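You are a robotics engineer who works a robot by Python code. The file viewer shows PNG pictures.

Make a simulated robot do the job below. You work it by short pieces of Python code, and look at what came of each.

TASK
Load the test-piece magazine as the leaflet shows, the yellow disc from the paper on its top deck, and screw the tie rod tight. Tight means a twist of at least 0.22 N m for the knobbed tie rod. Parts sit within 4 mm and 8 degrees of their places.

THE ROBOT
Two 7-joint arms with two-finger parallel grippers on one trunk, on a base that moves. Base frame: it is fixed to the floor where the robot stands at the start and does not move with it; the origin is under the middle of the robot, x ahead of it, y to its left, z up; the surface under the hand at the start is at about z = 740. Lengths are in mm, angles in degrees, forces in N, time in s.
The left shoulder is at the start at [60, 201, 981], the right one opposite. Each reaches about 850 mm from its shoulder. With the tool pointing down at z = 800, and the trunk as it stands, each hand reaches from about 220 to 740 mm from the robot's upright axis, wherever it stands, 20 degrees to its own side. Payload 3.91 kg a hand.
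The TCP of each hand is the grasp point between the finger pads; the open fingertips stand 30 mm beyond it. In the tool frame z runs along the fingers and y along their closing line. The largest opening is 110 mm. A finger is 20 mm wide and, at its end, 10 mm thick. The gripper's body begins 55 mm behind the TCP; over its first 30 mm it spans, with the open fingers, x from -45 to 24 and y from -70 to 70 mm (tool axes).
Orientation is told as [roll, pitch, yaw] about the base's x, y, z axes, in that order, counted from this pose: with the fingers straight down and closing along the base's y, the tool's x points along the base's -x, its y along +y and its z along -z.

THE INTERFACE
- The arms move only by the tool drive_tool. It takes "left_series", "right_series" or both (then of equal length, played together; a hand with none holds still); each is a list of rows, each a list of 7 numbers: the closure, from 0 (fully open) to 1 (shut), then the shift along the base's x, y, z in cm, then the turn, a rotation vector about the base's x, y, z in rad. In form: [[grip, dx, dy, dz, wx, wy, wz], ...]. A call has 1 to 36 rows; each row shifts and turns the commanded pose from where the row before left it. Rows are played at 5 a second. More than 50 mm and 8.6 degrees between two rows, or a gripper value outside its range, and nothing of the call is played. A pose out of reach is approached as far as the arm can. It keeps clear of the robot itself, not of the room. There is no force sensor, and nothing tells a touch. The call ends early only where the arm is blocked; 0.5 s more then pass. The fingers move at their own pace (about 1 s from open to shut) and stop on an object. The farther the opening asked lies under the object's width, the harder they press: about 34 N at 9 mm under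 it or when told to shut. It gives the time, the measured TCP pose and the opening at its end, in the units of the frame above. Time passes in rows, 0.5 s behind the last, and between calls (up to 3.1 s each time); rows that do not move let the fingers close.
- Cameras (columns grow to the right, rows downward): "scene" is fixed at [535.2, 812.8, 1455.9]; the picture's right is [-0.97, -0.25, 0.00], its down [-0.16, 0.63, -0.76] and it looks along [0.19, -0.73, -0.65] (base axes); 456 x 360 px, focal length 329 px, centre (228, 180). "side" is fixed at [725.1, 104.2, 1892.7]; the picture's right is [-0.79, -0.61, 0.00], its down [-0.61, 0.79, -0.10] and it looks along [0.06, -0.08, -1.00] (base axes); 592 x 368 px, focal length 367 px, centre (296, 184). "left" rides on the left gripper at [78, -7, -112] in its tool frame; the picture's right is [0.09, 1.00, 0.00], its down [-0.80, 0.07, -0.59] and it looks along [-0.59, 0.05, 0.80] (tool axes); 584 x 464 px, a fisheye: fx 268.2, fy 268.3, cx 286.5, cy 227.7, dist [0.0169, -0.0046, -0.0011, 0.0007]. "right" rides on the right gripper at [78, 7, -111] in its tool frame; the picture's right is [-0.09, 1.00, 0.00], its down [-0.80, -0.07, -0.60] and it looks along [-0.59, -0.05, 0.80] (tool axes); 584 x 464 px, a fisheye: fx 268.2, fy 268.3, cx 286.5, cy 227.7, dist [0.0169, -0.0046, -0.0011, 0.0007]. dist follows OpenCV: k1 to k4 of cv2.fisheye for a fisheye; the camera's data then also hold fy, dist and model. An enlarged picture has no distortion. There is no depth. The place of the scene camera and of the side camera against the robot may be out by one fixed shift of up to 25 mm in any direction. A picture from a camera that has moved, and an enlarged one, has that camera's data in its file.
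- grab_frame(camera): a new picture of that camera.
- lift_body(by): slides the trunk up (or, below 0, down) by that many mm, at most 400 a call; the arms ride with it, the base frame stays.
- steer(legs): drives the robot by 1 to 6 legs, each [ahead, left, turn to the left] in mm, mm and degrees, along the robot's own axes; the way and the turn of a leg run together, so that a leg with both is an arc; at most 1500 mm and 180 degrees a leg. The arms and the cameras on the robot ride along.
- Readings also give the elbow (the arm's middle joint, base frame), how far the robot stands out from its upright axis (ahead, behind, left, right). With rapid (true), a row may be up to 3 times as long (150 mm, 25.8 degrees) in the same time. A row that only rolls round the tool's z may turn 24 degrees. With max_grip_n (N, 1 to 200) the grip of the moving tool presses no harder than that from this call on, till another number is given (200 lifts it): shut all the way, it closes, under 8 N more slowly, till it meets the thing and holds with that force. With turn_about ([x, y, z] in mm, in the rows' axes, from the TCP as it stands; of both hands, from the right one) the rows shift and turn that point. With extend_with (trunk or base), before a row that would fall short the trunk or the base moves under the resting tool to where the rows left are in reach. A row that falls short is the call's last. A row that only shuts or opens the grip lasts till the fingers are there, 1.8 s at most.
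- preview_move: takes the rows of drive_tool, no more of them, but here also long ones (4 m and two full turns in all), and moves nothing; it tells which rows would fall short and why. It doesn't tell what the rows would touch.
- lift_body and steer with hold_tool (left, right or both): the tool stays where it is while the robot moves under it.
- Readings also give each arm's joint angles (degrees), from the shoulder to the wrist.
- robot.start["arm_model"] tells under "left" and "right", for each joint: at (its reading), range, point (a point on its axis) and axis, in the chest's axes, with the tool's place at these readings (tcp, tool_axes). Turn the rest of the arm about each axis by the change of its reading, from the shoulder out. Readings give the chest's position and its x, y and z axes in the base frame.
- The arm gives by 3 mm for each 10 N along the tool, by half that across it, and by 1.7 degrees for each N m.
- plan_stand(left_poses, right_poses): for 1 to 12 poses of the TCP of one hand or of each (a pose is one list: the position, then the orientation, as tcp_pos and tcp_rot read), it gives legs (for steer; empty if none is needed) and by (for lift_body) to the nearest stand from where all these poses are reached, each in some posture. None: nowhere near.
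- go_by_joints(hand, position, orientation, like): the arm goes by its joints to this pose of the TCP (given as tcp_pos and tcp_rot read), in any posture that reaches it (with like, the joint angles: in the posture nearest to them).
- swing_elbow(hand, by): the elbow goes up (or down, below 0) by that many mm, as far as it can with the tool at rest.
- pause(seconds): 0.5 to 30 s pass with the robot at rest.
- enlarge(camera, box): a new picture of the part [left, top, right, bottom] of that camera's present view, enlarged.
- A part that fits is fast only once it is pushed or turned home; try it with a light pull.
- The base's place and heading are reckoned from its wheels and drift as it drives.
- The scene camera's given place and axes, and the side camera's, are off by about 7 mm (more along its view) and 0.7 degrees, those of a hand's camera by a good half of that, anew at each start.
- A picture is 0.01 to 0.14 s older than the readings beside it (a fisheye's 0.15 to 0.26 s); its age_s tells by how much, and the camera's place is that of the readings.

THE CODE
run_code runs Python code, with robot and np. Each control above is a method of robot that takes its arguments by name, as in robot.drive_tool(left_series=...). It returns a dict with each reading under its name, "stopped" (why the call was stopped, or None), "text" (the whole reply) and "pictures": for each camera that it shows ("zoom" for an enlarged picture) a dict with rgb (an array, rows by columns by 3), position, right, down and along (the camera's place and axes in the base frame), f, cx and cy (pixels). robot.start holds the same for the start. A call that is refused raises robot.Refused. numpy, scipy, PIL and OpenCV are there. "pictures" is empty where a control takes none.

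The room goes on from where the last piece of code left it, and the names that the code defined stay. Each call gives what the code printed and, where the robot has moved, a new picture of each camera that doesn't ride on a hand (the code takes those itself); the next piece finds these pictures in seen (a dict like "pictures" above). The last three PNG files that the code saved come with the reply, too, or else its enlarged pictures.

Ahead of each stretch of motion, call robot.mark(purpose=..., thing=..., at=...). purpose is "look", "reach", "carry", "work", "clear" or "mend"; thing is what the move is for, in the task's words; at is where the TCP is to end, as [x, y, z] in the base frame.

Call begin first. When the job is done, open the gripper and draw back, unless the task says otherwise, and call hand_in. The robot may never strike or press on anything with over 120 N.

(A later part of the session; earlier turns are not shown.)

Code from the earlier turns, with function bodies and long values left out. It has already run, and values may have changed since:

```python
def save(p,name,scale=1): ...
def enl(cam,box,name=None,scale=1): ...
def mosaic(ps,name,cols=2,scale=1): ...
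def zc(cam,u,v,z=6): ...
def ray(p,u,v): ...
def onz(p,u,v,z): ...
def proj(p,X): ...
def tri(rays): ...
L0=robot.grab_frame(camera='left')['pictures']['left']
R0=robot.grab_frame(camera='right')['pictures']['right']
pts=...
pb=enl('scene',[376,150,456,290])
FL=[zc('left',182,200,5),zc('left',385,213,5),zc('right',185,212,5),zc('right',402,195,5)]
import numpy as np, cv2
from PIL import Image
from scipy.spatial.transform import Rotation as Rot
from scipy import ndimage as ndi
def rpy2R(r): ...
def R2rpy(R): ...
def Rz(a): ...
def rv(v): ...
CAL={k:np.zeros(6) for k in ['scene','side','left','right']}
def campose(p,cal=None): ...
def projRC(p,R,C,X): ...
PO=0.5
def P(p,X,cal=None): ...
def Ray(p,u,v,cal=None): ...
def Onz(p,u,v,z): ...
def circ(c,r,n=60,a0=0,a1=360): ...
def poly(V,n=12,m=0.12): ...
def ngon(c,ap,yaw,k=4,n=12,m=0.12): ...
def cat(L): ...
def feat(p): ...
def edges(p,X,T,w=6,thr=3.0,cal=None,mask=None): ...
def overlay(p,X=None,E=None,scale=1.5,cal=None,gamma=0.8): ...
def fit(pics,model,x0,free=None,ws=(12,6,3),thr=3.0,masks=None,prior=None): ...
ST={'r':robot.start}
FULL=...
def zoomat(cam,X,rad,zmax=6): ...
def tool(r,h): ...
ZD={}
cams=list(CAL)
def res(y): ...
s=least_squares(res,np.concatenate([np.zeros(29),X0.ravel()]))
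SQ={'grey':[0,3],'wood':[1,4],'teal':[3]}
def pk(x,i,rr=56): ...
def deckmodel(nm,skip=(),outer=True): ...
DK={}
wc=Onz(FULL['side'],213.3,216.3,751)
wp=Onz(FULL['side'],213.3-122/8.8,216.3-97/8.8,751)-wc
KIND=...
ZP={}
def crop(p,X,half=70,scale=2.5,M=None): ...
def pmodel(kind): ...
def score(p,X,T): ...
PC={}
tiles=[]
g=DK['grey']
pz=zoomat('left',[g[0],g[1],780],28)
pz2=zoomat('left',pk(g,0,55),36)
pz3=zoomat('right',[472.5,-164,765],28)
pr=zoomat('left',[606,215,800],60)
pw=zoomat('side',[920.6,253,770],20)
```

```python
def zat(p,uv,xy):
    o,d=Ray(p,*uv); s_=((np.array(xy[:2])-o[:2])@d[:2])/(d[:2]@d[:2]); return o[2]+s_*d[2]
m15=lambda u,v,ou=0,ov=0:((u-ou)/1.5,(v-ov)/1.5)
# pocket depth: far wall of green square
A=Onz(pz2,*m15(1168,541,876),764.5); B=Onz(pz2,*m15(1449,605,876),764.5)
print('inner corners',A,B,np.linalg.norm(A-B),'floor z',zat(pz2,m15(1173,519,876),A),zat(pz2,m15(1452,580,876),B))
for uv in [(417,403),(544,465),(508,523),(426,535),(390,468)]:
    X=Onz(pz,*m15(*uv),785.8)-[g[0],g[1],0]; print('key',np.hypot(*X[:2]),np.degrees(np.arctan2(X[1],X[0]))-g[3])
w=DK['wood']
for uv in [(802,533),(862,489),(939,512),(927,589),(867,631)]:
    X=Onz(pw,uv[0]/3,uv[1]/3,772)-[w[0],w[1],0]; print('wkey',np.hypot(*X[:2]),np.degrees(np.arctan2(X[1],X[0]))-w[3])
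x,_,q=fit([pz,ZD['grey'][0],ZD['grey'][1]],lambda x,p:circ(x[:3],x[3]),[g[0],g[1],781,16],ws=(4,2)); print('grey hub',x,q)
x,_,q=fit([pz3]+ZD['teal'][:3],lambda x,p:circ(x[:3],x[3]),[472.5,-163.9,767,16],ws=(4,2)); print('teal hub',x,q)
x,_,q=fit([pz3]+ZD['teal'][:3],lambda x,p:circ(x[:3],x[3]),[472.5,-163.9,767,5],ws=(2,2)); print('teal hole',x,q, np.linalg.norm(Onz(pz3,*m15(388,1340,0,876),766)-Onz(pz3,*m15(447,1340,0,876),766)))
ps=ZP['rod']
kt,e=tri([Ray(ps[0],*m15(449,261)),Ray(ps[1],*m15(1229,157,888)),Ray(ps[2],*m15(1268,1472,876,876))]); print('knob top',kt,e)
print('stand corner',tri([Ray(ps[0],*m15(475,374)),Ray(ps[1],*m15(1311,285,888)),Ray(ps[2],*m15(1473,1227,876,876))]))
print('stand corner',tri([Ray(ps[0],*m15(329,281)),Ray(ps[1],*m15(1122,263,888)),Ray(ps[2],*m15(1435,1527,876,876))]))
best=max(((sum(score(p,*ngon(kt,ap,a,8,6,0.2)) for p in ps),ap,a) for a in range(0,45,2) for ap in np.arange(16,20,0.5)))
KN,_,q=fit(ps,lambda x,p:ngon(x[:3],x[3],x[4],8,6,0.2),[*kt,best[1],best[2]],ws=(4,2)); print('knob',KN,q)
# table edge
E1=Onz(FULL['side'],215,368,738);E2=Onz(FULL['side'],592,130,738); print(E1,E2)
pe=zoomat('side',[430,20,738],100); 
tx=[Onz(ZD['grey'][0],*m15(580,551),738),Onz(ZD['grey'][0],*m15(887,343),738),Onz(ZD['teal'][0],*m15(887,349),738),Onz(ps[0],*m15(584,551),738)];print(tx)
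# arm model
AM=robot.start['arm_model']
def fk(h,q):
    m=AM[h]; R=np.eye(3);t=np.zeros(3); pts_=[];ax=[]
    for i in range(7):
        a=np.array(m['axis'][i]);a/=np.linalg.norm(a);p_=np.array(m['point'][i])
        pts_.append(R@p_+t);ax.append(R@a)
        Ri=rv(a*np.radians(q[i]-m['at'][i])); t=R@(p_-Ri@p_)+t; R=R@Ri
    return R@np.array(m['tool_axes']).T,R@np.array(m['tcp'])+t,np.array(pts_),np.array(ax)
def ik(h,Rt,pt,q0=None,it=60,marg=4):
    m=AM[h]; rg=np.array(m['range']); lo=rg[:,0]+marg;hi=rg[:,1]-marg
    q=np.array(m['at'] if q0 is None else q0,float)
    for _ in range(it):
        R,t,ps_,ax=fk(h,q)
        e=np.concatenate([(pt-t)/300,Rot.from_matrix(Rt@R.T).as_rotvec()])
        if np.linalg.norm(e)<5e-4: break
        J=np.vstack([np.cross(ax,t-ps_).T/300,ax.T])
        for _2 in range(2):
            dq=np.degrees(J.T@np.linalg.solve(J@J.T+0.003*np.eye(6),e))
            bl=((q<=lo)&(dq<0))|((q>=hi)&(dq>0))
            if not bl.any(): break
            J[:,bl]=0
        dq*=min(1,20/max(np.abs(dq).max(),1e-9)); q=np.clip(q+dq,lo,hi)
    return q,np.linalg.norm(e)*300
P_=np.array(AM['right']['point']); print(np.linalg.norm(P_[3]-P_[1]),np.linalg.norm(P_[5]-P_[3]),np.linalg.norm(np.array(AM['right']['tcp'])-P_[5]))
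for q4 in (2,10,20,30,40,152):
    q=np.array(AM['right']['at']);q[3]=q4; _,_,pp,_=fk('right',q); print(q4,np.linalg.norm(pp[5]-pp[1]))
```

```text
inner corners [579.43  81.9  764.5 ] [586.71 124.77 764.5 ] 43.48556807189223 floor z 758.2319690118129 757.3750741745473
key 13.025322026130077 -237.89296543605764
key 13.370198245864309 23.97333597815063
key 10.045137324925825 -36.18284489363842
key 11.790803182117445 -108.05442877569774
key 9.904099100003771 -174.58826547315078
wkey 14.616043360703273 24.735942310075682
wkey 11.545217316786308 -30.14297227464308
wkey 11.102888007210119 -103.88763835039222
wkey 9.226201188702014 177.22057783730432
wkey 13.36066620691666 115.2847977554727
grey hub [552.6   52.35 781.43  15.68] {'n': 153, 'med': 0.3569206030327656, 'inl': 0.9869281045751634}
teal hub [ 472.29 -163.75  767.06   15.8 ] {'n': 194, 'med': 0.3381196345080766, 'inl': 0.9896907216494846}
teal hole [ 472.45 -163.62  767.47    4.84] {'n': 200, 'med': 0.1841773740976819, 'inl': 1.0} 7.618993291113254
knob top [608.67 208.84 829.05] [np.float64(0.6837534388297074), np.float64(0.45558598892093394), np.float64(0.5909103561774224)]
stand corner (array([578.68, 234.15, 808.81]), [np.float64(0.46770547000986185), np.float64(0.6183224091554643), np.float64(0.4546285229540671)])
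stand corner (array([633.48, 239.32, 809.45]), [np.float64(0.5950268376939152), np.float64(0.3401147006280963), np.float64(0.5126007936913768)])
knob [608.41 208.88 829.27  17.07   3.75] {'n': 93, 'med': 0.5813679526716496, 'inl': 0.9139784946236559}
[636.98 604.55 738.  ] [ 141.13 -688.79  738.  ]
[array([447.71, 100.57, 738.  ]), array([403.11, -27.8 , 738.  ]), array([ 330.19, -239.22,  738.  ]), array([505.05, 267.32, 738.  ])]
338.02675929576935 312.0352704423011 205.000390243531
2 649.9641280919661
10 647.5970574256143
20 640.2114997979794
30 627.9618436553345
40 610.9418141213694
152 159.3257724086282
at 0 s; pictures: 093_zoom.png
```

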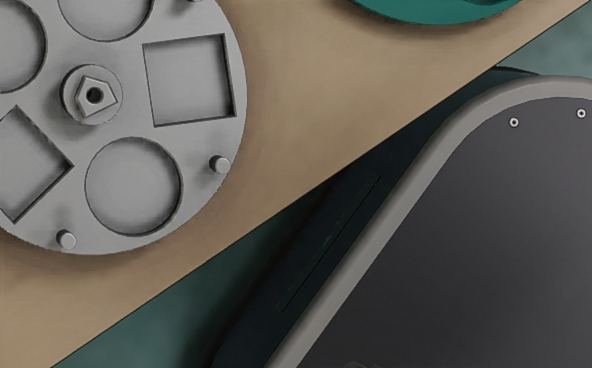

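```python
pp=dict(enl('side',[350,150,592,368]),cam='side')
for uv in [(1115,412),(1060,373),(1005,367),(940,408),(900,440),(820,535),(760,630),(732,680)]:
    print(uv,Onz(pp,uv[0]/2.2,uv[1]/2.2,770),Onz(pp,uv[0]/2.2,uv[1]/2.2,730))
pb['cam']='scene'
# left lower corner of the platform in the scene picture, at the mirrored y of the right corner
for uv in [(1745,635),(1823,650),(1670,520),(1590,375),(1552,200)]:
    o,d=Ray(pb,(uv[0]-912)/2,uv[1]/2)
    print(uv,[ (o+d*(z-o[2])/d[2]).round() for z in (700,720,740,760)])
print(tri([Ray(FULL['side'],450,320),Ray(FULL['scene'],413,213)]))
nT=np.array([0.9452,-0.3264]);tT=np.array([0.3264,0.9452]);DE=390.3
dt=lambda X:np.array([np.array(X[:2])@nT,np.array(X[:2])@tT])
xy=lambda d,t:d*nT+t*tT
for k,x in {**PC,**DK,'rod':KN}.items(): print(k,dt(x).round())
```

```text
(1115, 412) [  58.51 -241.58  770.  ] [  35.08 -253.98  730.  ]
(1060, 373) [ 110.72 -240.45  770.  ] [  89.17 -252.8   730.  ]
(1005, 367) [ 148.42 -217.53  770.  ] [ 128.22 -229.06  730.  ]
(940, 408) [ 171.38 -158.94  770.  ] [ 152.02 -168.36  730.  ]
(900, 440) [ 182.42 -118.64  770.  ] [ 163.45 -126.61  730.  ]
(820, 535) [190.51 -18.76 770.  ] [171.83 -23.14 730.  ]
(760, 630) [185.97  70.25 770.  ] [167.13  69.08 730.  ]
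(732, 680) [181.37 114.93 770.  ] [162.36 115.36 730.  ]
(1745, 635) [array([110., 198., 700.]), array([121., 215., 720.]), array([132., 232., 740.]), array([143., 249., 760.])]
(1823, 650) [array([ 73., 198., 700.]), array([ 86., 215., 720.]), array([ 98., 232., 740.]), array([110., 249., 760.])]
(1670, 520) [array([132., 130., 700.]), array([143., 148., 720.]), array([154., 167., 740.]), array([164., 185., 760.])]
(1590, 375) [array([157.,  27., 700.]), array([167.,  48., 720.]), array([177.,  70., 740.]), array([187.,  91., 760.])]
(1552, 200) [array([ 156., -134.,  700.]), array([ 166., -108.,  720.]), array([176., -82., 740.]), array([186., -56., 760.])]
(array([179.72,  64.04, 774.74]), [np.float64(1.261668819046782), np.float64(1.261668819046755)])
purple [ 517. -147.]
yellow [674. -52.]
gcup [ 756. -138.]
black [ 821. -210.]
red [851.   5.]
pink [753. 116.]
bcup [808. 210.]
orange [785. 335.]
white [654. 734.]
wcup [1069.  151.]
ocup [1076.   66.]
bdisc [1092.  -10.]
bcube [1001.    9.]
gcube [1001.   77.]
gdisc [996. 150.]
grey [505. 230.]
teal [500.  -1.]
wood [788. 540.]
rod [507. 396.]
at 0 s; pictures: 094_zoom.png
```

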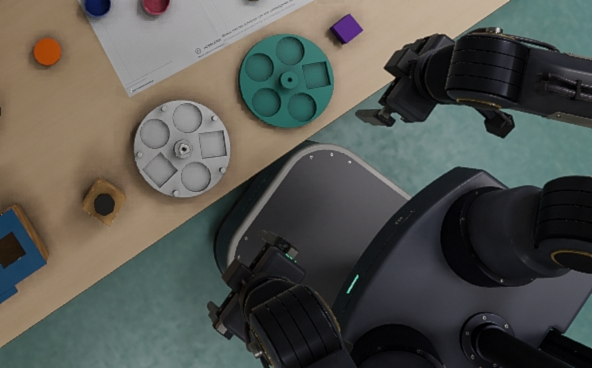

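```python
R,t=tool(robot.start,'left')
for uv in [(337,295),(400,297),(440,320),(480,370),(520,435),(545,463),(605,478),(650,535),(700,610),(760,690),(876,840)]:
    o,d=Ray(FL[1],uv[0]/1.5,uv[1]/1.5); o=R.T@(o-t); d=R.T@d; X=o+d*(10-o[0])/d[0]; print('finger thick %.1f at %.1f from tip'%(X[1]-54.9,30-X[2]))
# tray outline
pt_=dict(zoomat('side',[1005,-270,755],170)); save(pt_,'a.png',2); 
def sdf(ob,Q):
    if ob[0]=='c': return np.linalg.norm(Q-ob[1],axis=1)-ob[2]
    L=np.abs((Q-ob[1])@Rz(ob[3])[:2,:2])-ob[2]
    return np.linalg.norm(np.maximum(L,0),axis=1)+np.minimum(L.max(1),0)
def fing(c,psi,gap,th=10.5):
    u=np.linspace(-10,10,11); v=np.linspace(0,th,4)
    Q=np.array([[a,sg*(gap/2+b)] for a in u for b in v for sg in(-1,1)])
    return Q@Rz(psi)[:2,:2].T+np.array(c[:2])
def obst(kind,c,yaw=0): return ('s',np.array(c[:2]),20,yaw) if kind=='cube' else ('c',np.array(c[:2]),24.5)
LAY={'grey':['gcube','orange','bcup','purple','black'],'wood':['ocup','white','gdisc','wcup','bcube'],'teal':['pink','bdisc','gcup','red','yellow']}
ORD={'grey':['orange','bcup','purple','black','gcube'],'wood':['gdisc','bcube','wcup','ocup','white'],'teal':['bdisc','gcup','red','yellow','pink']}
g=DK['grey']
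for dk in LAY:
    done=[]
    for k in ORD[dk]:
        i=LAY[dk].index(k); c=pk(g,i,55); a=g[3]-72*i
        obs=[('c',g[:2],15.8)]+[obst(KIND[j],pk(g,LAY[dk].index(j),55),g[3]-72*LAY[dk].index(j)) for j in done]
        if dk!='teal': obs+=[('c',pk(g,j+.5,78.3)[:2],4.2) for j in range(5)]
        w_=40 if KIND[k]=='cube' else 49
        angs=[a%90-90,a%90] if KIND[k]=='cube' else np.arange(-90,90,10)
        print(dk,k,' '.join('%d:%.0f'%(ps_,min(sdf(o,fing(c,ps_,w_)).min() for o in obs)) for ps_ in angs))
        done.append(k)
```

```text
finger thick -0.1 at 1.2 from tip
finger thick 6.1 at 0.4 from tip
finger thick 8.6 at 4.5 from tip
finger thick 9.2 at 13.4 from tip
finger thick 8.8 at 24.1 from tip
finger thick 9.3 at 28.2 from tip
finger thick 13.6 at 29.7 from tip
finger thick 13.9 at 37.4 from tip
finger thick 13.5 at 46.7 from tip
finger thick 13.7 at 55.3 from tip
finger thick 14.1 at 69.1 from tip
grey orange -90:4 -80:4 -70:3 -60:3 -50:6 -40:11 -30:10 -20:6 -10:7 0:6 10:7 20:7 30:7 40:7 50:11 60:10 70:5 80:3
grey bcup -90:6 -80:7 -70:6 -60:6 -50:4 -40:4 -30:5 -20:5 -10:4 0:5 10:3 20:4 30:4 40:3 50:4 60:7 70:12 80:9
grey purple -45:9 44:11
grey black -90:5 -80:9 -70:12 -60:7 -50:6 -40:7 -30:6 -20:6 -10:4 0:1 10:2 20:2 30:1 40:4 50:3 60:4 70:4 80:3
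grey gcube -9:9 80:11
wood gdisc -90:6 -80:7 -70:6 -60:6 -50:7 -40:6 -30:7 -20:12 -10:9 0:5 10:3 20:4 30:4 40:3 50:4 60:7 70:12 80:9
wood bcube -27:11 62:9
wood wcup -90:4 -80:4 -70:4 -60:3 -50:4 -40:4 -30:3 -20:4 -10:1 0:2 10:2 20:1 30:5 40:6 50:6 60:4 70:4 80:5
wood ocup -90:6 -80:3 -70:1 -60:2 -50:2 -40:1 -30:3 -20:3 -10:4 0:4 10:3 20:5 30:10 40:11 50:7 60:7 70:7 80:7
wood white -81:9 8:11
teal bdisc -90:4 -80:4 -70:3 -60:3 -50:6 -40:11 -30:17 -20:22 -10:27 0:31 10:35 20:30 30:26 40:21 50:16 60:10 70:5 80:3
teal gcup -90:23 -80:17 -70:12 -60:7 -50:4 -40:4 -30:5 -20:5 -10:4 0:5 10:3 20:4 30:4 40:3 50:4 60:7 70:12 80:18
teal red -45:9 44:11
teal yellow -90:5 -80:9 -70:15 -60:20 -50:24 -40:19 -30:14 -20:8 -10:4 0:1 10:2 20:2 30:1 40:4 50:3 60:4 70:4 80:3
teal pink -90:5 -80:4 -70:5 -60:5 -50:4 -40:4 -30:3 -20:3 -10:4 0:4 10:3 20:5 30:4 40:5 50:5 60:4 70:5 80:8
at 0 s; pictures: a.png
```

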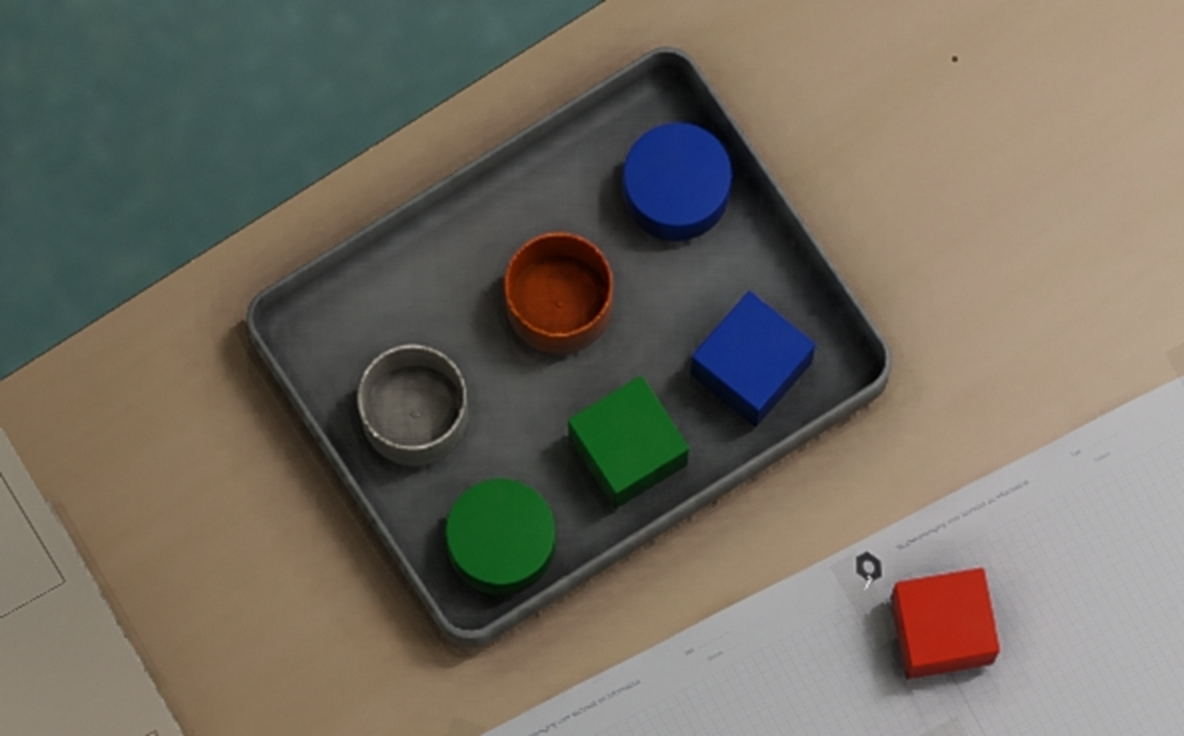

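```python
TAB=737.7
tray=[Onz(pt_,u/2,v/2,758) for u,v in [(672,45),(895,378),(462,645),(243,305)]]; print([dt(c).round() for c in tray])
print('leaflet',dt(Onz(FULL['side'],246,140,740)),dt(Onz(FULL['side'],129,205,740)),tri([Ray(FULL['side'],204,66),Ray(FULL['scene'],113,84)]))
print('box',tri([Ray(FULL['side'],249,275),Ray(FULL['scene'],201,232.5)]), [dt(Onz(FULL['side'],u,v,815)).round() for u,v in [(249,275),(269,306),(219,340),(199,307)]])
def chk(stand,lift,h,X,psi,tilt=0,q0=None):
    d,t_,hh=stand; hd=-19.05+hh; B=Rz(hd); o=np.array([*xy(d,t_),980.5+lift])
    q,e=ik(h,B.T@rpy2R([0,-tilt,psi]),B.T@(np.array(X)-o),q0)
    return q,e
def show(stand,lift,L):
    for h,nm,X,psi in L:
        q,e=chk(stand,lift,h,X,psi); print('%-5s %-12s psi %4d e %5.1f'%(h,nm,psi,e),q.round())
def Z(k,z): return [PC[k][0],PC[k][1],z]
def PK(i,z): c=pk(g,i,55); return [c[0],c[1],z]
SA=(170,180,0)
show(SA,0,[('left','orange',Z('orange',777),0),('left','p1',PK(1,800),5),('left','bcup',Z('bcup',777),-45),('left','p2',PK(2,800),-63),('right','purple',Z('purple',777),-15),('right','p3',PK(3,800),45),('right','p3',PK(3,800),-45),
 ('right','black',Z('black',777),-27),('right','p4',PK(4,800),-27),('left','wood',[920.6,253,785],-40),('left','white',Z('white',777),52),('left','teal',[472,-164,785],-20),('right','red',Z('red',777),-42),('left','rod',[608,209,920],0)])
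for SB in [(316,-84,55),(330,-90,50),(335,-110,52)]:
  print(SB, Rz(-19.05+SB[2])[:2,:2].T@(g[:2]-xy(*SB[:2])))
  show(SB,100,[('right',k,Z(k,780),p_) for k,p_ in [('gcube',-20),('gdisc',-20),('bcube',-2),('wcup',20),('ocup',20),('bdisc',20)]]+[('right','p%d'%i,PK(i,830),p_) for i,p_ in [(0,-9),(0,81),(2,70),(2,-20),(4,-27),(3,45),(0,35)]]+[('left','deck',[g[0],g[1],830],42)])
```

```text
[array([1145.,  -41.]), array([957., -38.]), array([961., 194.]), array([1149.,  190.])]
leaflet [936.53 327.08] [964.79 742.8 ] (array([1128.29,  -57.68,  999.06]), [np.float64(0.4308975418140143), np.float64(0.43089754181395223)])
box (array([724.72, 312.98, 815.13]), [np.float64(0.7200393862835742), np.float64(0.7200393862835278)]) [array([582., 532.]), array([479., 531.]), array([478., 699.]), array([586., 699.])]
left  orange       psi    0 e   0.1 [ -9.  62.  -8.  62. -15.  59.  32.]
left  p1           psi    5 e   0.0 [-28.  40.  -8. 115. -24.  35.  66.]
left  bcup         psi  -45 e   0.1 [-15.  75.   1.  43. -22.  69.  -1.]
left  p2           psi  -63 e   0.0 [-29.  45.   2. 111. -31.  39.  13.]
right purple       psi  -15 e   0.1 [ 14.  25. -10. 122. -31.  29.   1.]
right p3           psi   45 e   0.1 [-27.  43.  13. 120. -42.  39.  12.]
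right p3           psi  -45 e   0.1 [-35.  42.   3. 120. -33.  35.  94.]
right black        psi  -27 e   0.0 [ 16.  68.  -2.  34. -18.  73.  -4.]
right p4           psi  -27 e   0.1 [-41.  47.   9. 117. -34.  37.  87.]
left  wood         psi  -40 e   0.1 [ 12.  58.  -5.  53. -17.  64. -29.]
left  white        psi   52 e   0.1 [ 26.  49. -24.  64.   3.  57.  30.]
left  teal         psi  -20 e   0.0 [-50.  64.   5.  88. -22.  47.  69.]
right red          psi  -42 e   0.0 [ -2.  75.  -0.  33. -20.  74.  31.]
left  rod          psi    0 e   0.1 [-16.   6. -10. 123. -23.  56.  40.]
(316, -84, 55) [365.69  25.  ]
right gcube        psi  -20 e   0.1 [ 26.  59. -11.  66. -11.  46.  32.]
right gdisc        psi  -20 e   0.0 [ 20.  65. -10.  55. -12.  52.  39.]
right bcube        psi   -2 e   0.0 [ 32.  54. -10.  73. -12.  42.   9.]
right wcup         psi   20 e   0.0 [ 27.  79.  -4.  22. -15.  71.  -7.]
right ocup         psi   20 e   0.1 [ 33.  68.  -5.  41. -13.  60. -13.]
right bdisc        psi   20 e   0.1 [ 39.  65.  -7.  44. -10.  58. -21.]
right p0           psi   -9 e   0.0 [-35.  63.  -2.  95. -26.  36. 102.]
right p0           psi   81 e   0.0 [-27.  63.  10.  95. -41.  41.  23.]
right p2           psi   70 e   0.0 [-24.  53.   2. 116. -45.  28.  35.]
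right p2           psi  -20 e   0.1 [-33.  53.  -8. 116. -29.  24. 111.]
right p4           psi  -27 e   0.0 [-44.  61.  -4. 105. -23.  30. 126.]
right p3           psi   45 e   0.0 [-35.  55.   1. 118. -43.  26.  70.]
right p0           psi   35 e   0.0 [-31.  63.   5.  95. -34.  39.  64.]
left  deck         psi   42 e   0.0 [-32.  54.  -8. 113. -28.  25.  60.]
(330, -90, 50) [357.72  71.36]
right gcube        psi  -20 e   0.1 [ 19.  62. -10.  65. -14.  47.  36.]
right gdisc        psi  -20 e   0.0 [ 14.  69.  -8.  53. -14.  54.  42.]
right bcube        psi   -2 e   0.0 [ 26.  56.  -8.  73. -16.  42.  14.]
right wcup         psi   20 e   0.1 [ 21.  84.  -2.  16. -18.  73.  -6.]
right ocup         psi   20 e   0.1 [ 27.  71.  -4.  40. -17.  61. -10.]
right bdisc        psi   20 e   0.1 [ 33.  66.  -5.  45. -14.  58. -17.]
right p0           psi   -9 e   0.0 [-39.  67.   1.  90. -26.  40. 102.]
right p0           psi   81 e   0.0 [-31.  68.  13.  90. -41.  45.  22.]
right p2           psi   70 e   0.0 [-28.  57.   6. 111. -45.  32.  35.]
right p2           psi  -20 e   0.1 [-37.  57.  -5. 111. -28.  27. 111.]
right p4           psi  -27 e   0.0 [-48.  64.  -1.  99. -23.  33. 126.]
right p3           psi   45 e   0.0 [-39.  59.   5. 113. -42.  29.  68.]
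right p0           psi   35 e   0.0 [-35.  67.   7.  90. -34.  42.  64.]
left  deck         psi   42 e   0.0 [-29.  50. -11. 119. -30.  21.  61.]
(335, -110, 52) [372.67  75.08]
right gcube        psi  -20 e   0.1 [ 20.  61. -10.  65. -13.  47.  38.]
right gdisc        psi  -20 e   0.0 [ 15.  69.  -9.  52. -14.  54.  43.]
right bcube        psi   -2 e   0.0 [ 26.  56.  -9.  74. -15.  42.  15.]
right wcup         psi   20 e   0.1 [ 21.  84.  -2.  16. -17.  74.  -4.]
right ocup         psi   20 e   0.1 [ 27.  70.  -4.  41. -16.  61.  -8.]
right bdisc        psi   20 e   0.0 [ 33.  66.  -5.  46. -14.  57. -16.]
right p0           psi   -9 e   0.0 [-38.  68.   1.  86. -24.  42. 101.]
right p0           psi   81 e   0.0 [-30.  69.  13.  86. -40.  46.  22.]
right p2           psi   70 e   0.0 [-27.  58.   6. 108. -43.  33.  34.]
right p2           psi  -20 e   0.1 [-36.  57.  -5. 108. -27.  28. 111.]
right p4           psi  -27 e   0.0 [-46.  65.  -2.  96. -22.  35. 125.]
right p3           psi   45 e   0.0 [-37.  60.   5. 110. -41.  31.  67.]
right p0           psi   35 e   0.0 [-34.  68.   7.  86. -33.  44.  63.]
left  deck         psi   42 e   0.0 [-27.  51. -10. 117. -29.  23.  57.]
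at 0 s; pictures: none, as the robot has not moved
```

```python
lib2=r'''
LOG=[]
def upd(r):
    ST['r']=r; LOG.append({k:v for k,v in r.items() if k!='pictures'})
    if r.get('stopped'): print('STOPPED:',r['stopped'])
    return r
def cur(h):
    r=ST['r']; return np.array(r[h+'_tcp_pos'],float),np.array(r[h+'_tcp_rot'],float)
def state(hs=('left','right')):
    r=ST['r']
    for h in hs: print(h,r[h+'_tcp_pos'],r[h+'_tcp_rot'],'gap',r[h+'_finger_gap'],'q',r[h+'_joint angles'])
    print('t',r['time'],'base',r['robot x, y, heading'],'chest',r['chest position'])
GR={'left':0.0,'right':0.0}
def gv(gap): return float(np.clip(1-gap/110.,0,1))
KY=45/8.0
def W(p,yaw=None,g=None,r=0,v=45): return dict(p=np.array(p,float),yaw=yaw,g=g,r=r,v=v)
def plan(h,wps,acc=16,start=None,level=True,n=None,g0=None):
    """smooth rows through waypoints; g of a waypoint is reached along the segment to it"""
    p0,rot0=cur(h) if start is None else (np.array(start[0],float),np.array(start[1],float))
    Q=[np.array([*p0,rot0[2]*KY,GR[h] if g0 is None else g0])]
    for w in wps:
        yaw=Q[-1][3] if w['yaw'] is None else w['yaw']*KY
        Q.append(np.array([*w['p'],yaw,Q[-1][4] if w['g'] is None else w['g']]))
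    D=[Q[0]];V=[wps[0]['v']]
    ln=lambda d:max(np.linalg.norm(d[:3]),abs(d[3]))
    def line(b,v):
        a=D[-1]; k=int(ln(b-a)/0.5)+2
        for s in np.linspace(0,1,k)[1:]: D.append(a+s*(b-a));V.append(v)
    for i,w in enumerate(wps):
        b=Q[i+1]
        if i<len(wps)-1 and w['r']>0:
            a,c=Q[i],Q[i+2]; l1,l2=ln(b-a),ln(c-b)
            r1,r2=(w['r'],w['r']) if np.isscalar(w['r']) else w['r']
            r1=min(r1,ln(b-D[-1])); r2=min(r2,l2*(0.5 if i<len(wps)-2 else 0.95))
            s0=b+(a-b)*r1/max(l1,1e-9); s1=b+(c-b)*r2/max(l2,1e-9); line(s0,w['v'])
            for s in np.linspace(0,1,int((r1+r2)/0.5)+3)[1:]:
                D.append((1-s)**2*s0+2*s*(1-s)*b+s*s*s1); V.append(w['v']*(1-s)+s*wps[i+1]['v'])
        else: line(b,w['v'])
    D=np.array(D);V=np.array(V,float)
    ds=np.array([max(ln(d),1e-6) for d in np.diff(D,axis=0)])
    V[0]=V[-1]=0
    for i in range(1,len(V)): V[i]=min(V[i],np.sqrt(V[i-1]**2+2*acc*ds[i-1]))
    for i in range(len(V)-2,-1,-1): V[i]=min(V[i],np.sqrt(V[i+1]**2+2*acc*ds[i]))
    T=np.concatenate([[0],np.cumsum(2*ds/np.maximum(V[1:]+V[:-1],1e-6))])
    N=max(int(np.ceil(T[-1])),1); N=N if n is None else max(n,N)
    ts=np.linspace(0,T[-1],N+1); Sx=np.stack([np.interp(ts,T,D[:,j]) for j in range(5)],-1)
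    f=np.linspace(1,0,N+1) if level else np.ones(N+1)
    Rs=[rpy2R([rot0[0]*f[i],rot0[1]*f[i],Sx[i,3]/KY]) for i in range(N+1)]
    return [[float(np.clip(Sx[i+1,4],0,1)),*((Sx[i+1,:3]-Sx[i,:3])/10).tolist(),*Rot.from_matrix(Rs[i+1]@Rs[i].T).as_rotvec().tolist()] for i in range(N)]
def still(g,n=1): return [[float(g),0,0,0,0,0,0] for _ in range(n)]
def go(left=None,right=None,**kw):
    ser={k:list(v) for k,v in (('left',left),('right',right)) if v}
    N=max(len(v) for v in ser.values())
    for k,v in ser.items(): v+=still(v[-1][0],N-len(v))
    for i in range(0,N,36):
        r=upd(robot.drive_tool(**{k+'_series':v[i:i+36] for k,v in ser.items()},**kw))
        for k,v in ser.items(): GR[k]=v[i:i+36][-1][0]
        if r.get('stopped'): print(r['text']); break
    return r
def prev(**ser): return robot.preview_move(**{k+'_series':v[:36] for k,v in ser.items()})['text']
def mark(purpose,thing,at): robot.mark(purpose=purpose,thing=thing,at=[round(float(a),1) for a in at])
def leg_to(X,hd):
    x,y,h0=ST['r']['robot x, y, heading']; th=np.radians(hd-h0)
    v=Rz(-h0-(hd-h0)/2)[:2,:2]@(np.array(X[:2])-[x,y])
    if abs(th)>1e-6: v=v*(th/2)/np.sin(th/2)
    return [float(v[0]),float(v[1]),float(hd-h0)]
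def snap(h):
    r=robot.grab_frame(camera=h); p=dict(r['pictures'][h],cam=h); p['tcp']=cur(h); p['gap']=ST['r'][h+'_finger_gap']; p['ep']=EP[0]; FULL[h]=p; return p
EP=[0]
def zh(h,X,rad):
    p=zoomat(h,X,rad); p['tcp']=cur(h); p['gap']=ST['r'][h+'_finger_gap']; p['ep']=EP[0]; return p
'''
open('lib2.py','w').write(lib2); exec(lib2)
W0={'PC':{k:v.copy() for k,v in PC.items()},'DK':{k:v.copy() for k,v in DK.items()},'KN':KN.copy()}
leg=leg_to(xy(168,180),-19.05); print(leg)
mark('reach','orange disc',[PC['orange'][0],PC['orange'][1],777])
r=upd(robot.steer(legs=[leg])); EP[0]=1
print(r['text']); print(xy(168,180), dt(r['robot x, y, heading']))
```

```text
[197.52756265373728, 153.73949750064548, -18.95]
time: 2.1
left_tcp_pos: [669.4, 126.9, 1026.5]
left_tcp_rot: [-0.1, 0.1, -18.7]
left_finger_gap: 109.8
left_joint angles: [-22.3, 15.3, -2.4, 94.9, -18.6, 77.6, 25.3]
left_elbow: [447.4, 339.2, 1298.5]
right_tcp_pos: [538.7, -194.4, 1001.7]
right_tcp_rot: [0.0, 0.3, -18.7]
right_finger_gap: 110.2
right_joint angles: [-9.0, 10.6, 5.5, 102.4, -21.3, 73.4, 21.8]
right_elbow: [239.3, -211.8, 1295.1]
trunk travel left (down, up): [-425.0, 165.0]
robot x, y, heading: [223.6, 121.3, -18.9]
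stands out: [470.0, 287.0, 352.0, 376.0]
chest position: [223.8, 119.3, 978.7]
chest axes: [[0.9466, -0.3224, -0.0017], [0.3224, 0.9466, 0.0], [0.0016, -0.0006, 1.0]]
[217.55 115.3 ] [171.75 187.64]
at 2 s; pictures: scene, side
```

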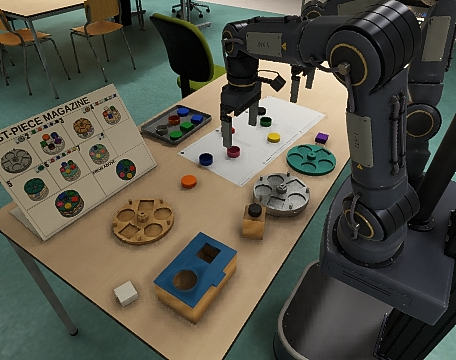

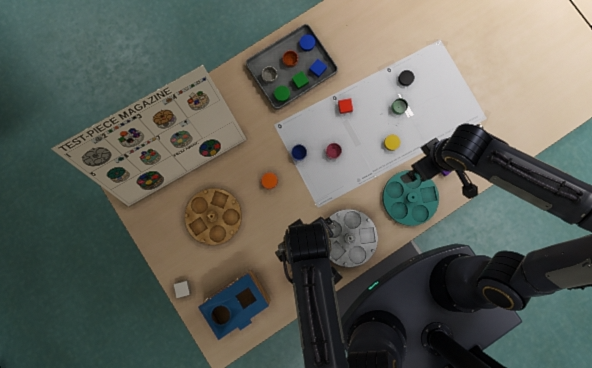

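```python
pl=snap('left');pr_=snap('right')
Z1={'grey':[zh('left',g[:3],98),zh('right',g[:3],98)],'teal':[zh('left',DK['teal'][:3],98),zh('right',DK['teal'][:3],98)]}
Z1['orange']=[zh('left',PC['orange'][:3],45)]; Z1['bcup']=[zh('left',PC['bcup'][:3],45)]; Z1['purple']=[zh('right',PC['purple'][:3],45)]; Z1['yellow']=[zh('right',PC['yellow'][:3],45)]
mosaic([overlay(p,deckmodel(k)(DK[k],p)[0],None,1.2) for k in('grey','teal') for p in Z1[k]]+[overlay(pl,None,None,1.2),overlay(pr_,None,None,1.2)],'a.png',3)
pq=dict(enl('scene',[266,210,456,360]),cam='scene'); Image.fromarray(overlay(pq,None,None,3,gamma=0.55)).save('b.png')
```

```text
at 2 s; pictures: b.png
```

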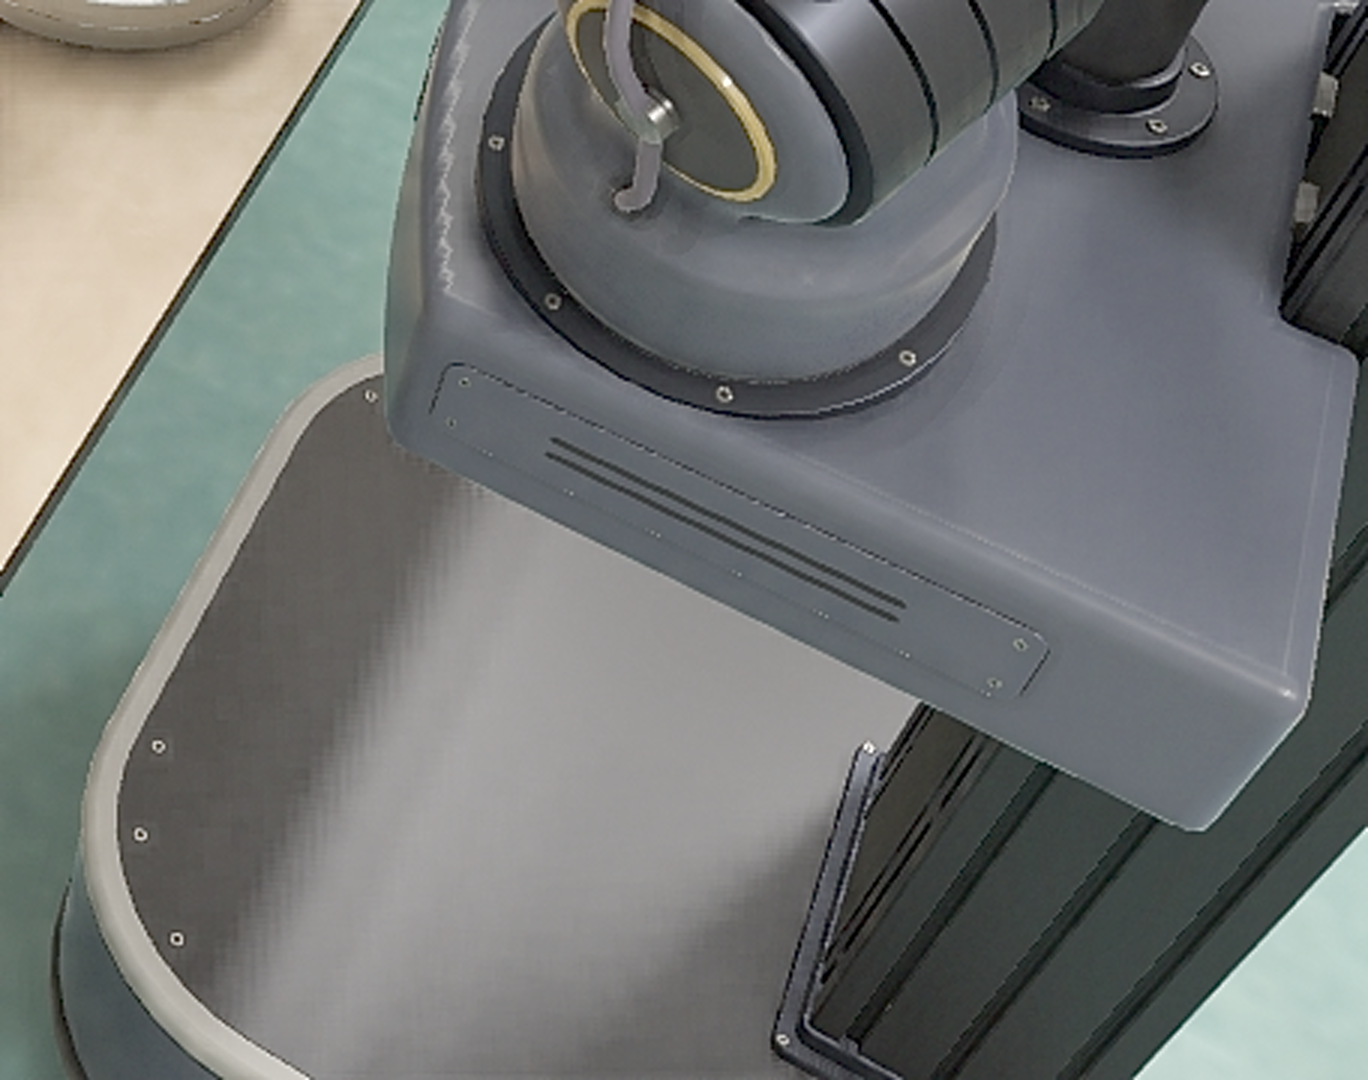

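View /workdir/runs/start0/a.png

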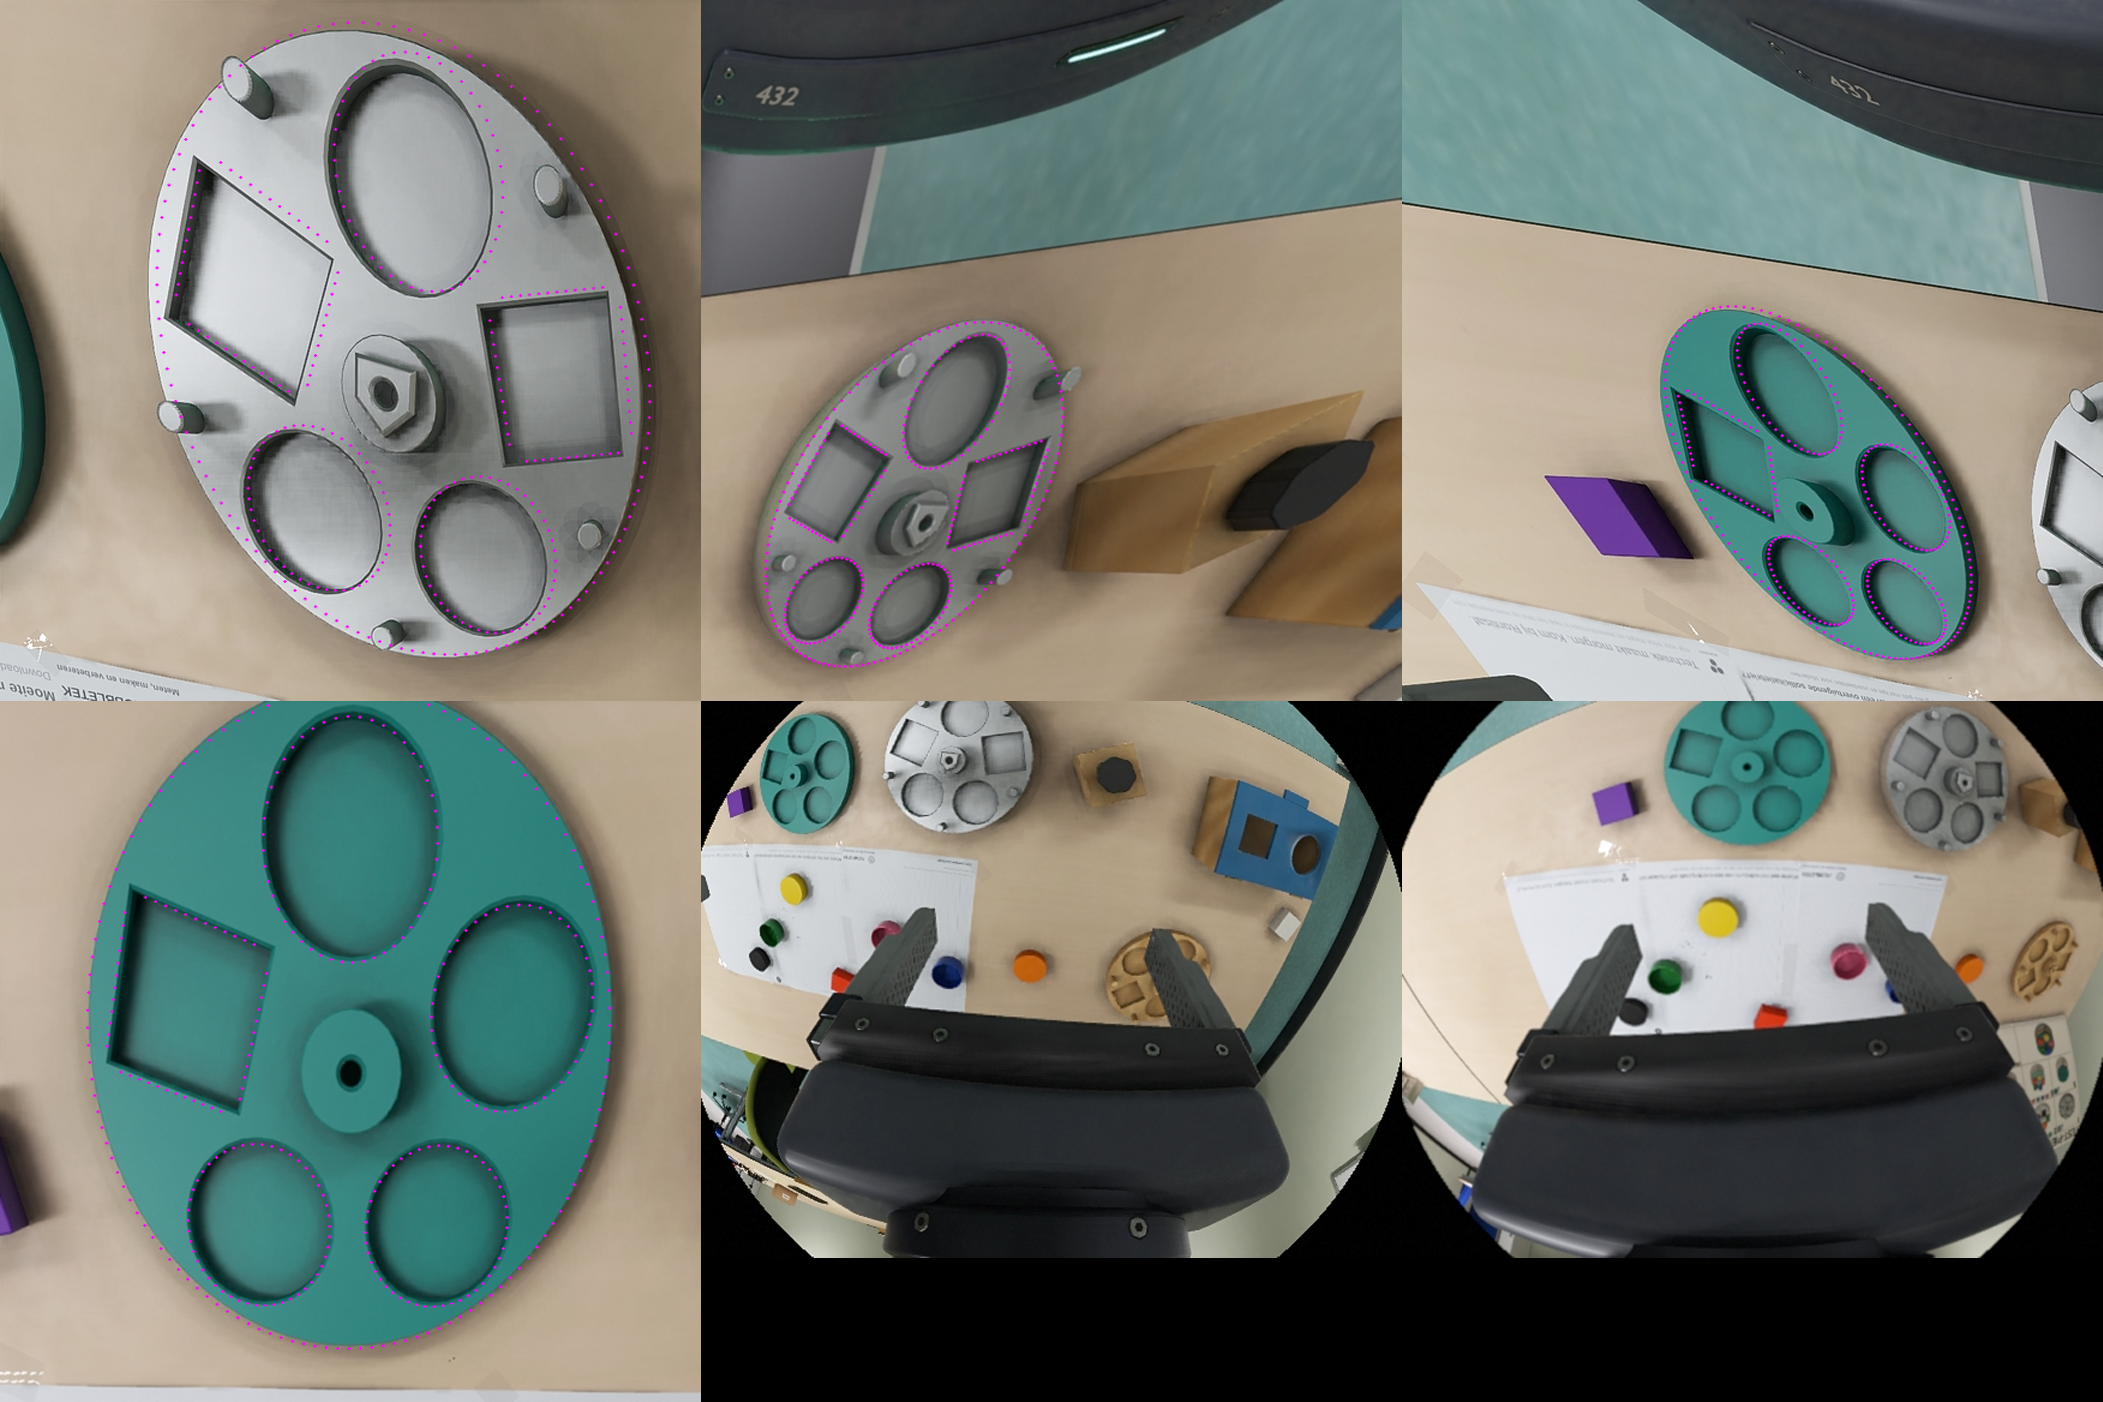

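```python
bx=ST['r']['robot x, y, heading']; B=Rz(bx[2]); bo=np.array([bx[0],bx[1],0])
def onplane(p,uv,ax,val):
    o,d=Ray(p,*uv); o=B.T@(o-bo); d=B.T@d; return o+d*(val-o[ax])/d[ax]
for uv in [(400,445),(1200,828),(1300,700),(445,305)]:
    print(uv,[onplane(pq,(uv[0]/3,uv[1]/3),1,y).round() for y in (225,235,245)])
for uv in [(868,747),(782,1041),(815,1020),(890,765)]:
    print(uv,[onplane(pq,(uv[0]/3,uv[1]/3),2,z).round() for z in (230,260,290)])
print([onplane(pq,(1283/3,305/3),2,z).round() for z in (790,810,830)])
import os; print(os.path.getsize('a.png'))
```

```text
(400, 445) [array([128., 225., 730.]), array([127., 235., 744.]), array([125., 245., 757.])]
(1200, 828) [array([-126.,  225.,  735.]), array([-123.,  235.,  748.]), array([-119.,  245.,  761.])]
(1300, 700) [array([-125.,  225.,  809.]), array([-122.,  235.,  821.]), array([-118.,  245.,  833.])]
(445, 305) [array([128., 225., 809.]), array([126., 235., 821.]), array([125., 245., 833.])]
(868, 747) [array([-105., -108.,  230.]), array([-101.,  -87.,  260.]), array([-96., -65., 290.])]
(782, 1041) [array([-105.,   71.,  230.]), array([-101.,   88.,  260.]), array([-97., 105., 290.])]
(815, 1020) [array([-116.,   52.,  230.]), array([-112.,   69.,  260.]), array([-107.,   87.,  290.])]
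(890, 765) [array([-117., -104.,  230.]), array([-112.,  -83.,  260.]), array([-108.,  -61.,  290.])]
[array([-109.,   53.,  790.]), array([-103.,   74.,  810.]), array([-98.,  96., 830.])]
2983443
at 2 s; pictures: none, as the robot has not moved
```

```python
lib3=r'''
from scipy.sparse import lil_matrix
EPT={0:np.zeros(3),1:np.zeros(3)}; EPC={0:np.zeros(3)}
VN={}   # per-view reading noise (rot deg, shift mm; world axes, about the tcp)
def o2w(X,ep=None,e=None):
    ep=EP[0] if ep is None else ep; e=EPT[ep] if e is None else e
    return (np.array(X,float)-EPC[ep])@Rz(e[2]).T+EPC[ep]+[e[0],e[1],0]
def w2o(X,ep=None):
    ep=EP[0] if ep is None else ep; e=EPT[ep]
    return (np.array(X,float)-EPC[ep]-[e[0],e[1],0])@Rz(e[2])+EPC[ep]
def vkey(p): return (p['cam'],p.get('ep',0),tuple(np.round(p['position'],1)))
def hand(p): return p['cam'] in('left','right')
def campose(p,cal=None,e=None,vn=None):
    c=CAL[p['cam']] if cal is None else cal
    if '_Rn' not in p:
        Rn=np.array([p['right'],p['down'],p['along']],float).T; U,_,Vt=np.linalg.svd(Rn); p['_Rn']=U@Vt
    Rn=p['_Rn']; R=Rn@rv(np.radians(c[:3])); C=np.array(p['position'],float)+Rn@c[3:]
    if hand(p):
        ep=p.get('ep',0); e=EPT[ep] if e is None else e
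        v=VN.get(vkey(p)) if vn is None else vn
        if v is not None:
            t=p['tcp'][0]; Rv=rv(np.radians(v[:3])); R=Rv@R; C=Rv@(C-t)+t+v[3:]
        R=Rz(e[2])@R; C=o2w(C,ep,e)
    return R,C
def curo(h):
    r=ST['r']; return np.array(r[h+'_tcp_pos'],float),np.array(r[h+'_tcp_rot'],float)
def cur(h):
    p,r=curo(h); return o2w(p),r+[0,0,EPT[EP[0]][2]]
def snap(h):
    r=robot.grab_frame(camera=h); p=dict(r['pictures'][h],cam=h); p['tcp']=curo(h); p['gap']=ST['r'][h+'_finger_gap']; p['ep']=EP[0]; FULL[h]=p; return p
def zh(h,X,rad):
    p=zoomat(h,X,rad); p['tcp']=curo(h); p['gap']=ST['r'][h+'_finger_gap']; p['ep']=EP[0]; return p
def camintool(h,cal=None):
    c=CAL[h] if cal is None else cal
    Rn,Cn=CIT[h]; return Rn@rv(np.radians(c[:3])),Cn+Rn@c[3:]
def toolpose(p):
    """tool pose in the world that goes with this picture's camera pose"""
    R,C=campose(p); Rc,Cc=camintool(p['cam']); Rt=R@Rc.T; return Rt,C-Rt@Cc
def boxpts(lo,hi): return np.array([[a,b,c] for a in(lo[0],hi[0]) for b in(lo[1],hi[1]) for c in(lo[2],hi[2])],float)
def occl(p,extra=(),grow=3):
    """mask function: False where the gripper (or extra world hulls) hides the picture"""
    H,W_=p['rgb'].shape[:2]; M=np.zeros((H,W_),np.uint8); hulls=list(extra)
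    if hand(p):
        Rt,t=toolpose(p); g=p['gap']/2
        for sg in(-1,1):
            for b in (boxpts((-11,sg*(g-.5),0),(11,sg*(g+10),31)),boxpts((-11,sg*(g-.5),-50),(11,sg*(g+15),2))): hulls.append(b@Rt.T+t)
        hulls.append(boxpts((-40,-70,-70),(17,70,-42))@Rt.T+t)
    for X in hulls:
        q=np.clip(P(p,X),-8000,8000); cv2.fillConvexPoly(M,cv2.convexHull(q.astype(np.int32)),1)
    M=cv2.dilate(M,np.ones((2*grow+1,2*grow+1),np.uint8))
    def f(e):
        i=np.clip(e.astype(int),0,[W_-1,H-1]); return M[i[:,1],i[:,0]]==0
    f.M=M; return f
OBJ={}   # name -> dict(x, free, model)
OBS=[]   # (pic,name,idx,e,n)
def addobs(p,name,mask=None,ws=(14,7,3),local=(0,1,2),x0=None,show=None):
    o=OBJ[name]; mask=occl(p) if mask is None else mask
    loc=list(local)+([o['yaw']] if o.get('yaw') is not None else [])
    x,obs,q=fit([p],o['model'],o['x'] if x0 is None else x0,loc,ws=ws,masks=[mask])
    X,T=o['model'](x,p); i,e,n,b=edges(p,X,T,2.5,mask=mask)
    r=((P(p,X[i])-e)*n).sum(1); k=np.abs(r)<2.0
    if k.sum()>20: OBS.append((p,name,i[k],e[k],n[k]))
    if show is not None: show.append(overlay(p,X,e[k],1.0))
    return x,q,int(k.sum())
def bundle(verbose=True,fixcal=False):
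    idx={};y=[]
    def reg(k,v): idx[k]=np.arange(len(y),len(y)+len(v)); y.extend(list(v))
    for k in CAL: reg(k,CAL[k])
    for ep in EPT:
        if ep: reg(('ep',ep),EPT[ep])
    for p,*_ in OBS:
        if hand(p) and vkey(p) not in idx: reg(vkey(p),VN.get(vkey(p),np.zeros(6)))
    used={o[1] for o in OBS}
    for k in used: reg(('o',k),OBJ[k]['x'][OBJ[k]['free']])
    reg('sh',GL['sh']);reg('fg',GL['fg']);reg('tab',GL['tab']); y=np.array(y); blocks=[]
    for ob in OBS:
        p,name,i,e,n=ob; o=OBJ[name]; keys=[p['cam'],('o',name)]
        if hand(p): keys+=[vkey(p)]+([('ep',p['ep'])] if p['ep'] else [])
        R,C=campose(p); X=o['model'](o['x'],p)[0][i]; Y=(X-C)@R
        sc=Y[:,2]*np.cos(np.arctan2(np.hypot(Y[:,0],Y[:,1]),Y[:,2]))**0.5/p['f']
        sig=np.hypot(0.12,0.3*sc)*np.sqrt(len(i)/min(len(i)/12+2,14))
        def f(y,p=p,name=name,i=i,e=e,n=n,o=o,wt=sc/sig):
            x=o['x'].copy(); x[o['free']]=y[idx[('o',name)]]
            R,C=campose(p,y[idx[p['cam']]],(y[idx[('ep',p['ep'])]] if p['ep'] else np.zeros(3)) if hand(p) else None,y[idx[vkey(p)]] if hand(p) else None)
            return ((projRC(p,R,C,o['model'](x,p)[0][i])-e)*n).sum(1)*wt
        blocks.append((f,keys,(p['cam'],p.get('ep'),name)))
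    for (p,sg,gp,uv) in FOBS:
        def f(y,p=p,sg=sg,gp=gp,uv=uv):
            fg=y[idx['fg']]; Rc,Cc=camintool(p['cam'],y[idx[p['cam']]])
            Xf=np.array([[10+fg[0],sg*(gp+fg[1]),29.7],[-10-fg[0],sg*(gp+fg[1]),29.7]])
            return ((projRC(p,Rc,Cc,Xf)-uv)/p['f']*160/0.25).ravel()
        blocks.append((f,[p['cam'],'fg'],('finger',p['cam'])))
    for k in CAL:
        if k in('scene','side'): blocks.append((lambda y,k=k:np.concatenate([y[idx[k]][:3]/0.5,(y[idx[k]][3:]-FULL[k]['_Rn'].T@y[idx['sh']])/[5,5,12]]),[k,'sh'],k))
        else: blocks.append((lambda y,k=k:y[idx[k]]/[.4,.4,.4,3,3,8],[k],k))
    blocks.append((lambda y:np.concatenate([y[idx['sh']]/12,y[idx['fg']]/0.3]),['sh','fg'],'g'))
    for k in idx:
        if isinstance(k,tuple) and k[0] in('left','right'): blocks.append((lambda y,k=k:y[idx[k]]/[.08,.08,.08,.45,.45,.45],[k],'vn'))
        if isinstance(k,tuple) and k[0]=='ep': blocks.append((lambda y,k=k:y[idx[k]]/[20,20,2],[k],'ep'))
        if isinstance(k,tuple) and k[0]=='o' and OBJ[k[1]].get('h') is not None:
            blocks.append((lambda y,k=k:np.array([(y[idx[k]][2]-y[idx['tab']][0]-OBJ[k[1]]['h'])/0.35]),[k,'tab'],'h'))
    for it in range(4):
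        Js=[];rs=[]
        for f,keys,_ in blocks:
            r=f(y); J=np.zeros((len(r),len(y)))
            for c in np.concatenate([idx[k] for k in keys]):
                y2=y.copy();y2[c]+=1e-3; J[:,c]=(f(y2)-r)/1e-3
            Js.append(J);rs.append(r)
        J=np.vstack(Js);r=np.concatenate(rs); Hs=J.T@J+1e-6*np.eye(len(y)); dy=-np.linalg.solve(Hs,J.T@r); y=y+dy
        if np.abs(dy).max()<0.02: break
    sd=np.sqrt(np.diag(np.linalg.inv(Hs)))
    for k,ix in idx.items():
        if k in CAL: CAL[k]=y[ix]
        elif k in GL: GL[k]=y[ix]
        elif k[0]=='ep': EPT[k[1]]=y[ix]
        elif k[0]=='o': OBJ[k[1]]['x'][OBJ[k[1]]['free']]=y[ix]
        else: VN[k]=y[ix]
    if verbose:
        for k in list(CAL)+list(GL)+[k for k in idx if k[0]=='ep']: print(k,y[idx[k]],'+-',sd[idx[k]])
        cs=[(float((f(y)**2).sum()),nm) for f,_,nm in blocks]; print('cost',sum(c for c,_ in cs),[(round(c,1),n) for c,n in sorted(cs,key=lambda a:-a[0])[:6]])
        vs=np.array([y[ix] for k,ix in idx.items() if isinstance(k,tuple) and k[0] in('left','right')]); print('view noise rms',np.sqrt((vs**2).mean(0)),len(vs))
'''
open('lib3.py','w').write(lib3); exec(lib3)
EPC[1]=np.array([*ST['r']['robot x, y, heading'][:2],0.])
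for h in('left','right'):
    for p in FL+ZD['grey']+ZD['teal']+[pz,pz2,pz3,pr]:
        if p['cam']==h: p['tcp']=(np.array(robot.start[h+'_tcp_pos']),np.array(robot.start[h+'_tcp_rot'])); p['gap']=robot.start[h+'_finger_gap']; p['ep']=0
# nominal camera in tool from each reading
for p in [dict(L0,cam='left',tcp=FL[0]['tcp']),pl,dict(R0,cam='right',tcp=FL[2]['tcp']),pr_]:
    campose(p); R=rpy2R(p['tcp'][1]); print(p['cam'],R.T@(p['position']-p['tcp'][0]),np.round(R.T@p['_Rn'],4).T.tolist())
```

```text
left [  78.8    -6.7  -112.49] [[0.0871, 0.9962, -0.0029], [-0.8018, 0.0684, -0.5937], [-0.5913, 0.054, 0.8047]]
left [  79.15   -8.34 -111.25] [[0.0854, 0.9964, -0.0], [-0.8002, 0.0686, -0.5958], [-0.5936, 0.0509, 0.8032]]
right [  77.59    6.7  -110.73] [[-0.0884, 0.9961, -0.0001], [-0.7996, -0.071, -0.5964], [-0.594, -0.0527, 0.8027]]
right [  78.1     8.81 -110.49] [[-0.0881, 0.9961, -0.0006], [-0.8001, -0.0711, -0.5957], [-0.5934, -0.052, 0.8032]]
at 2 s; pictures: none, as the robot has not moved
```

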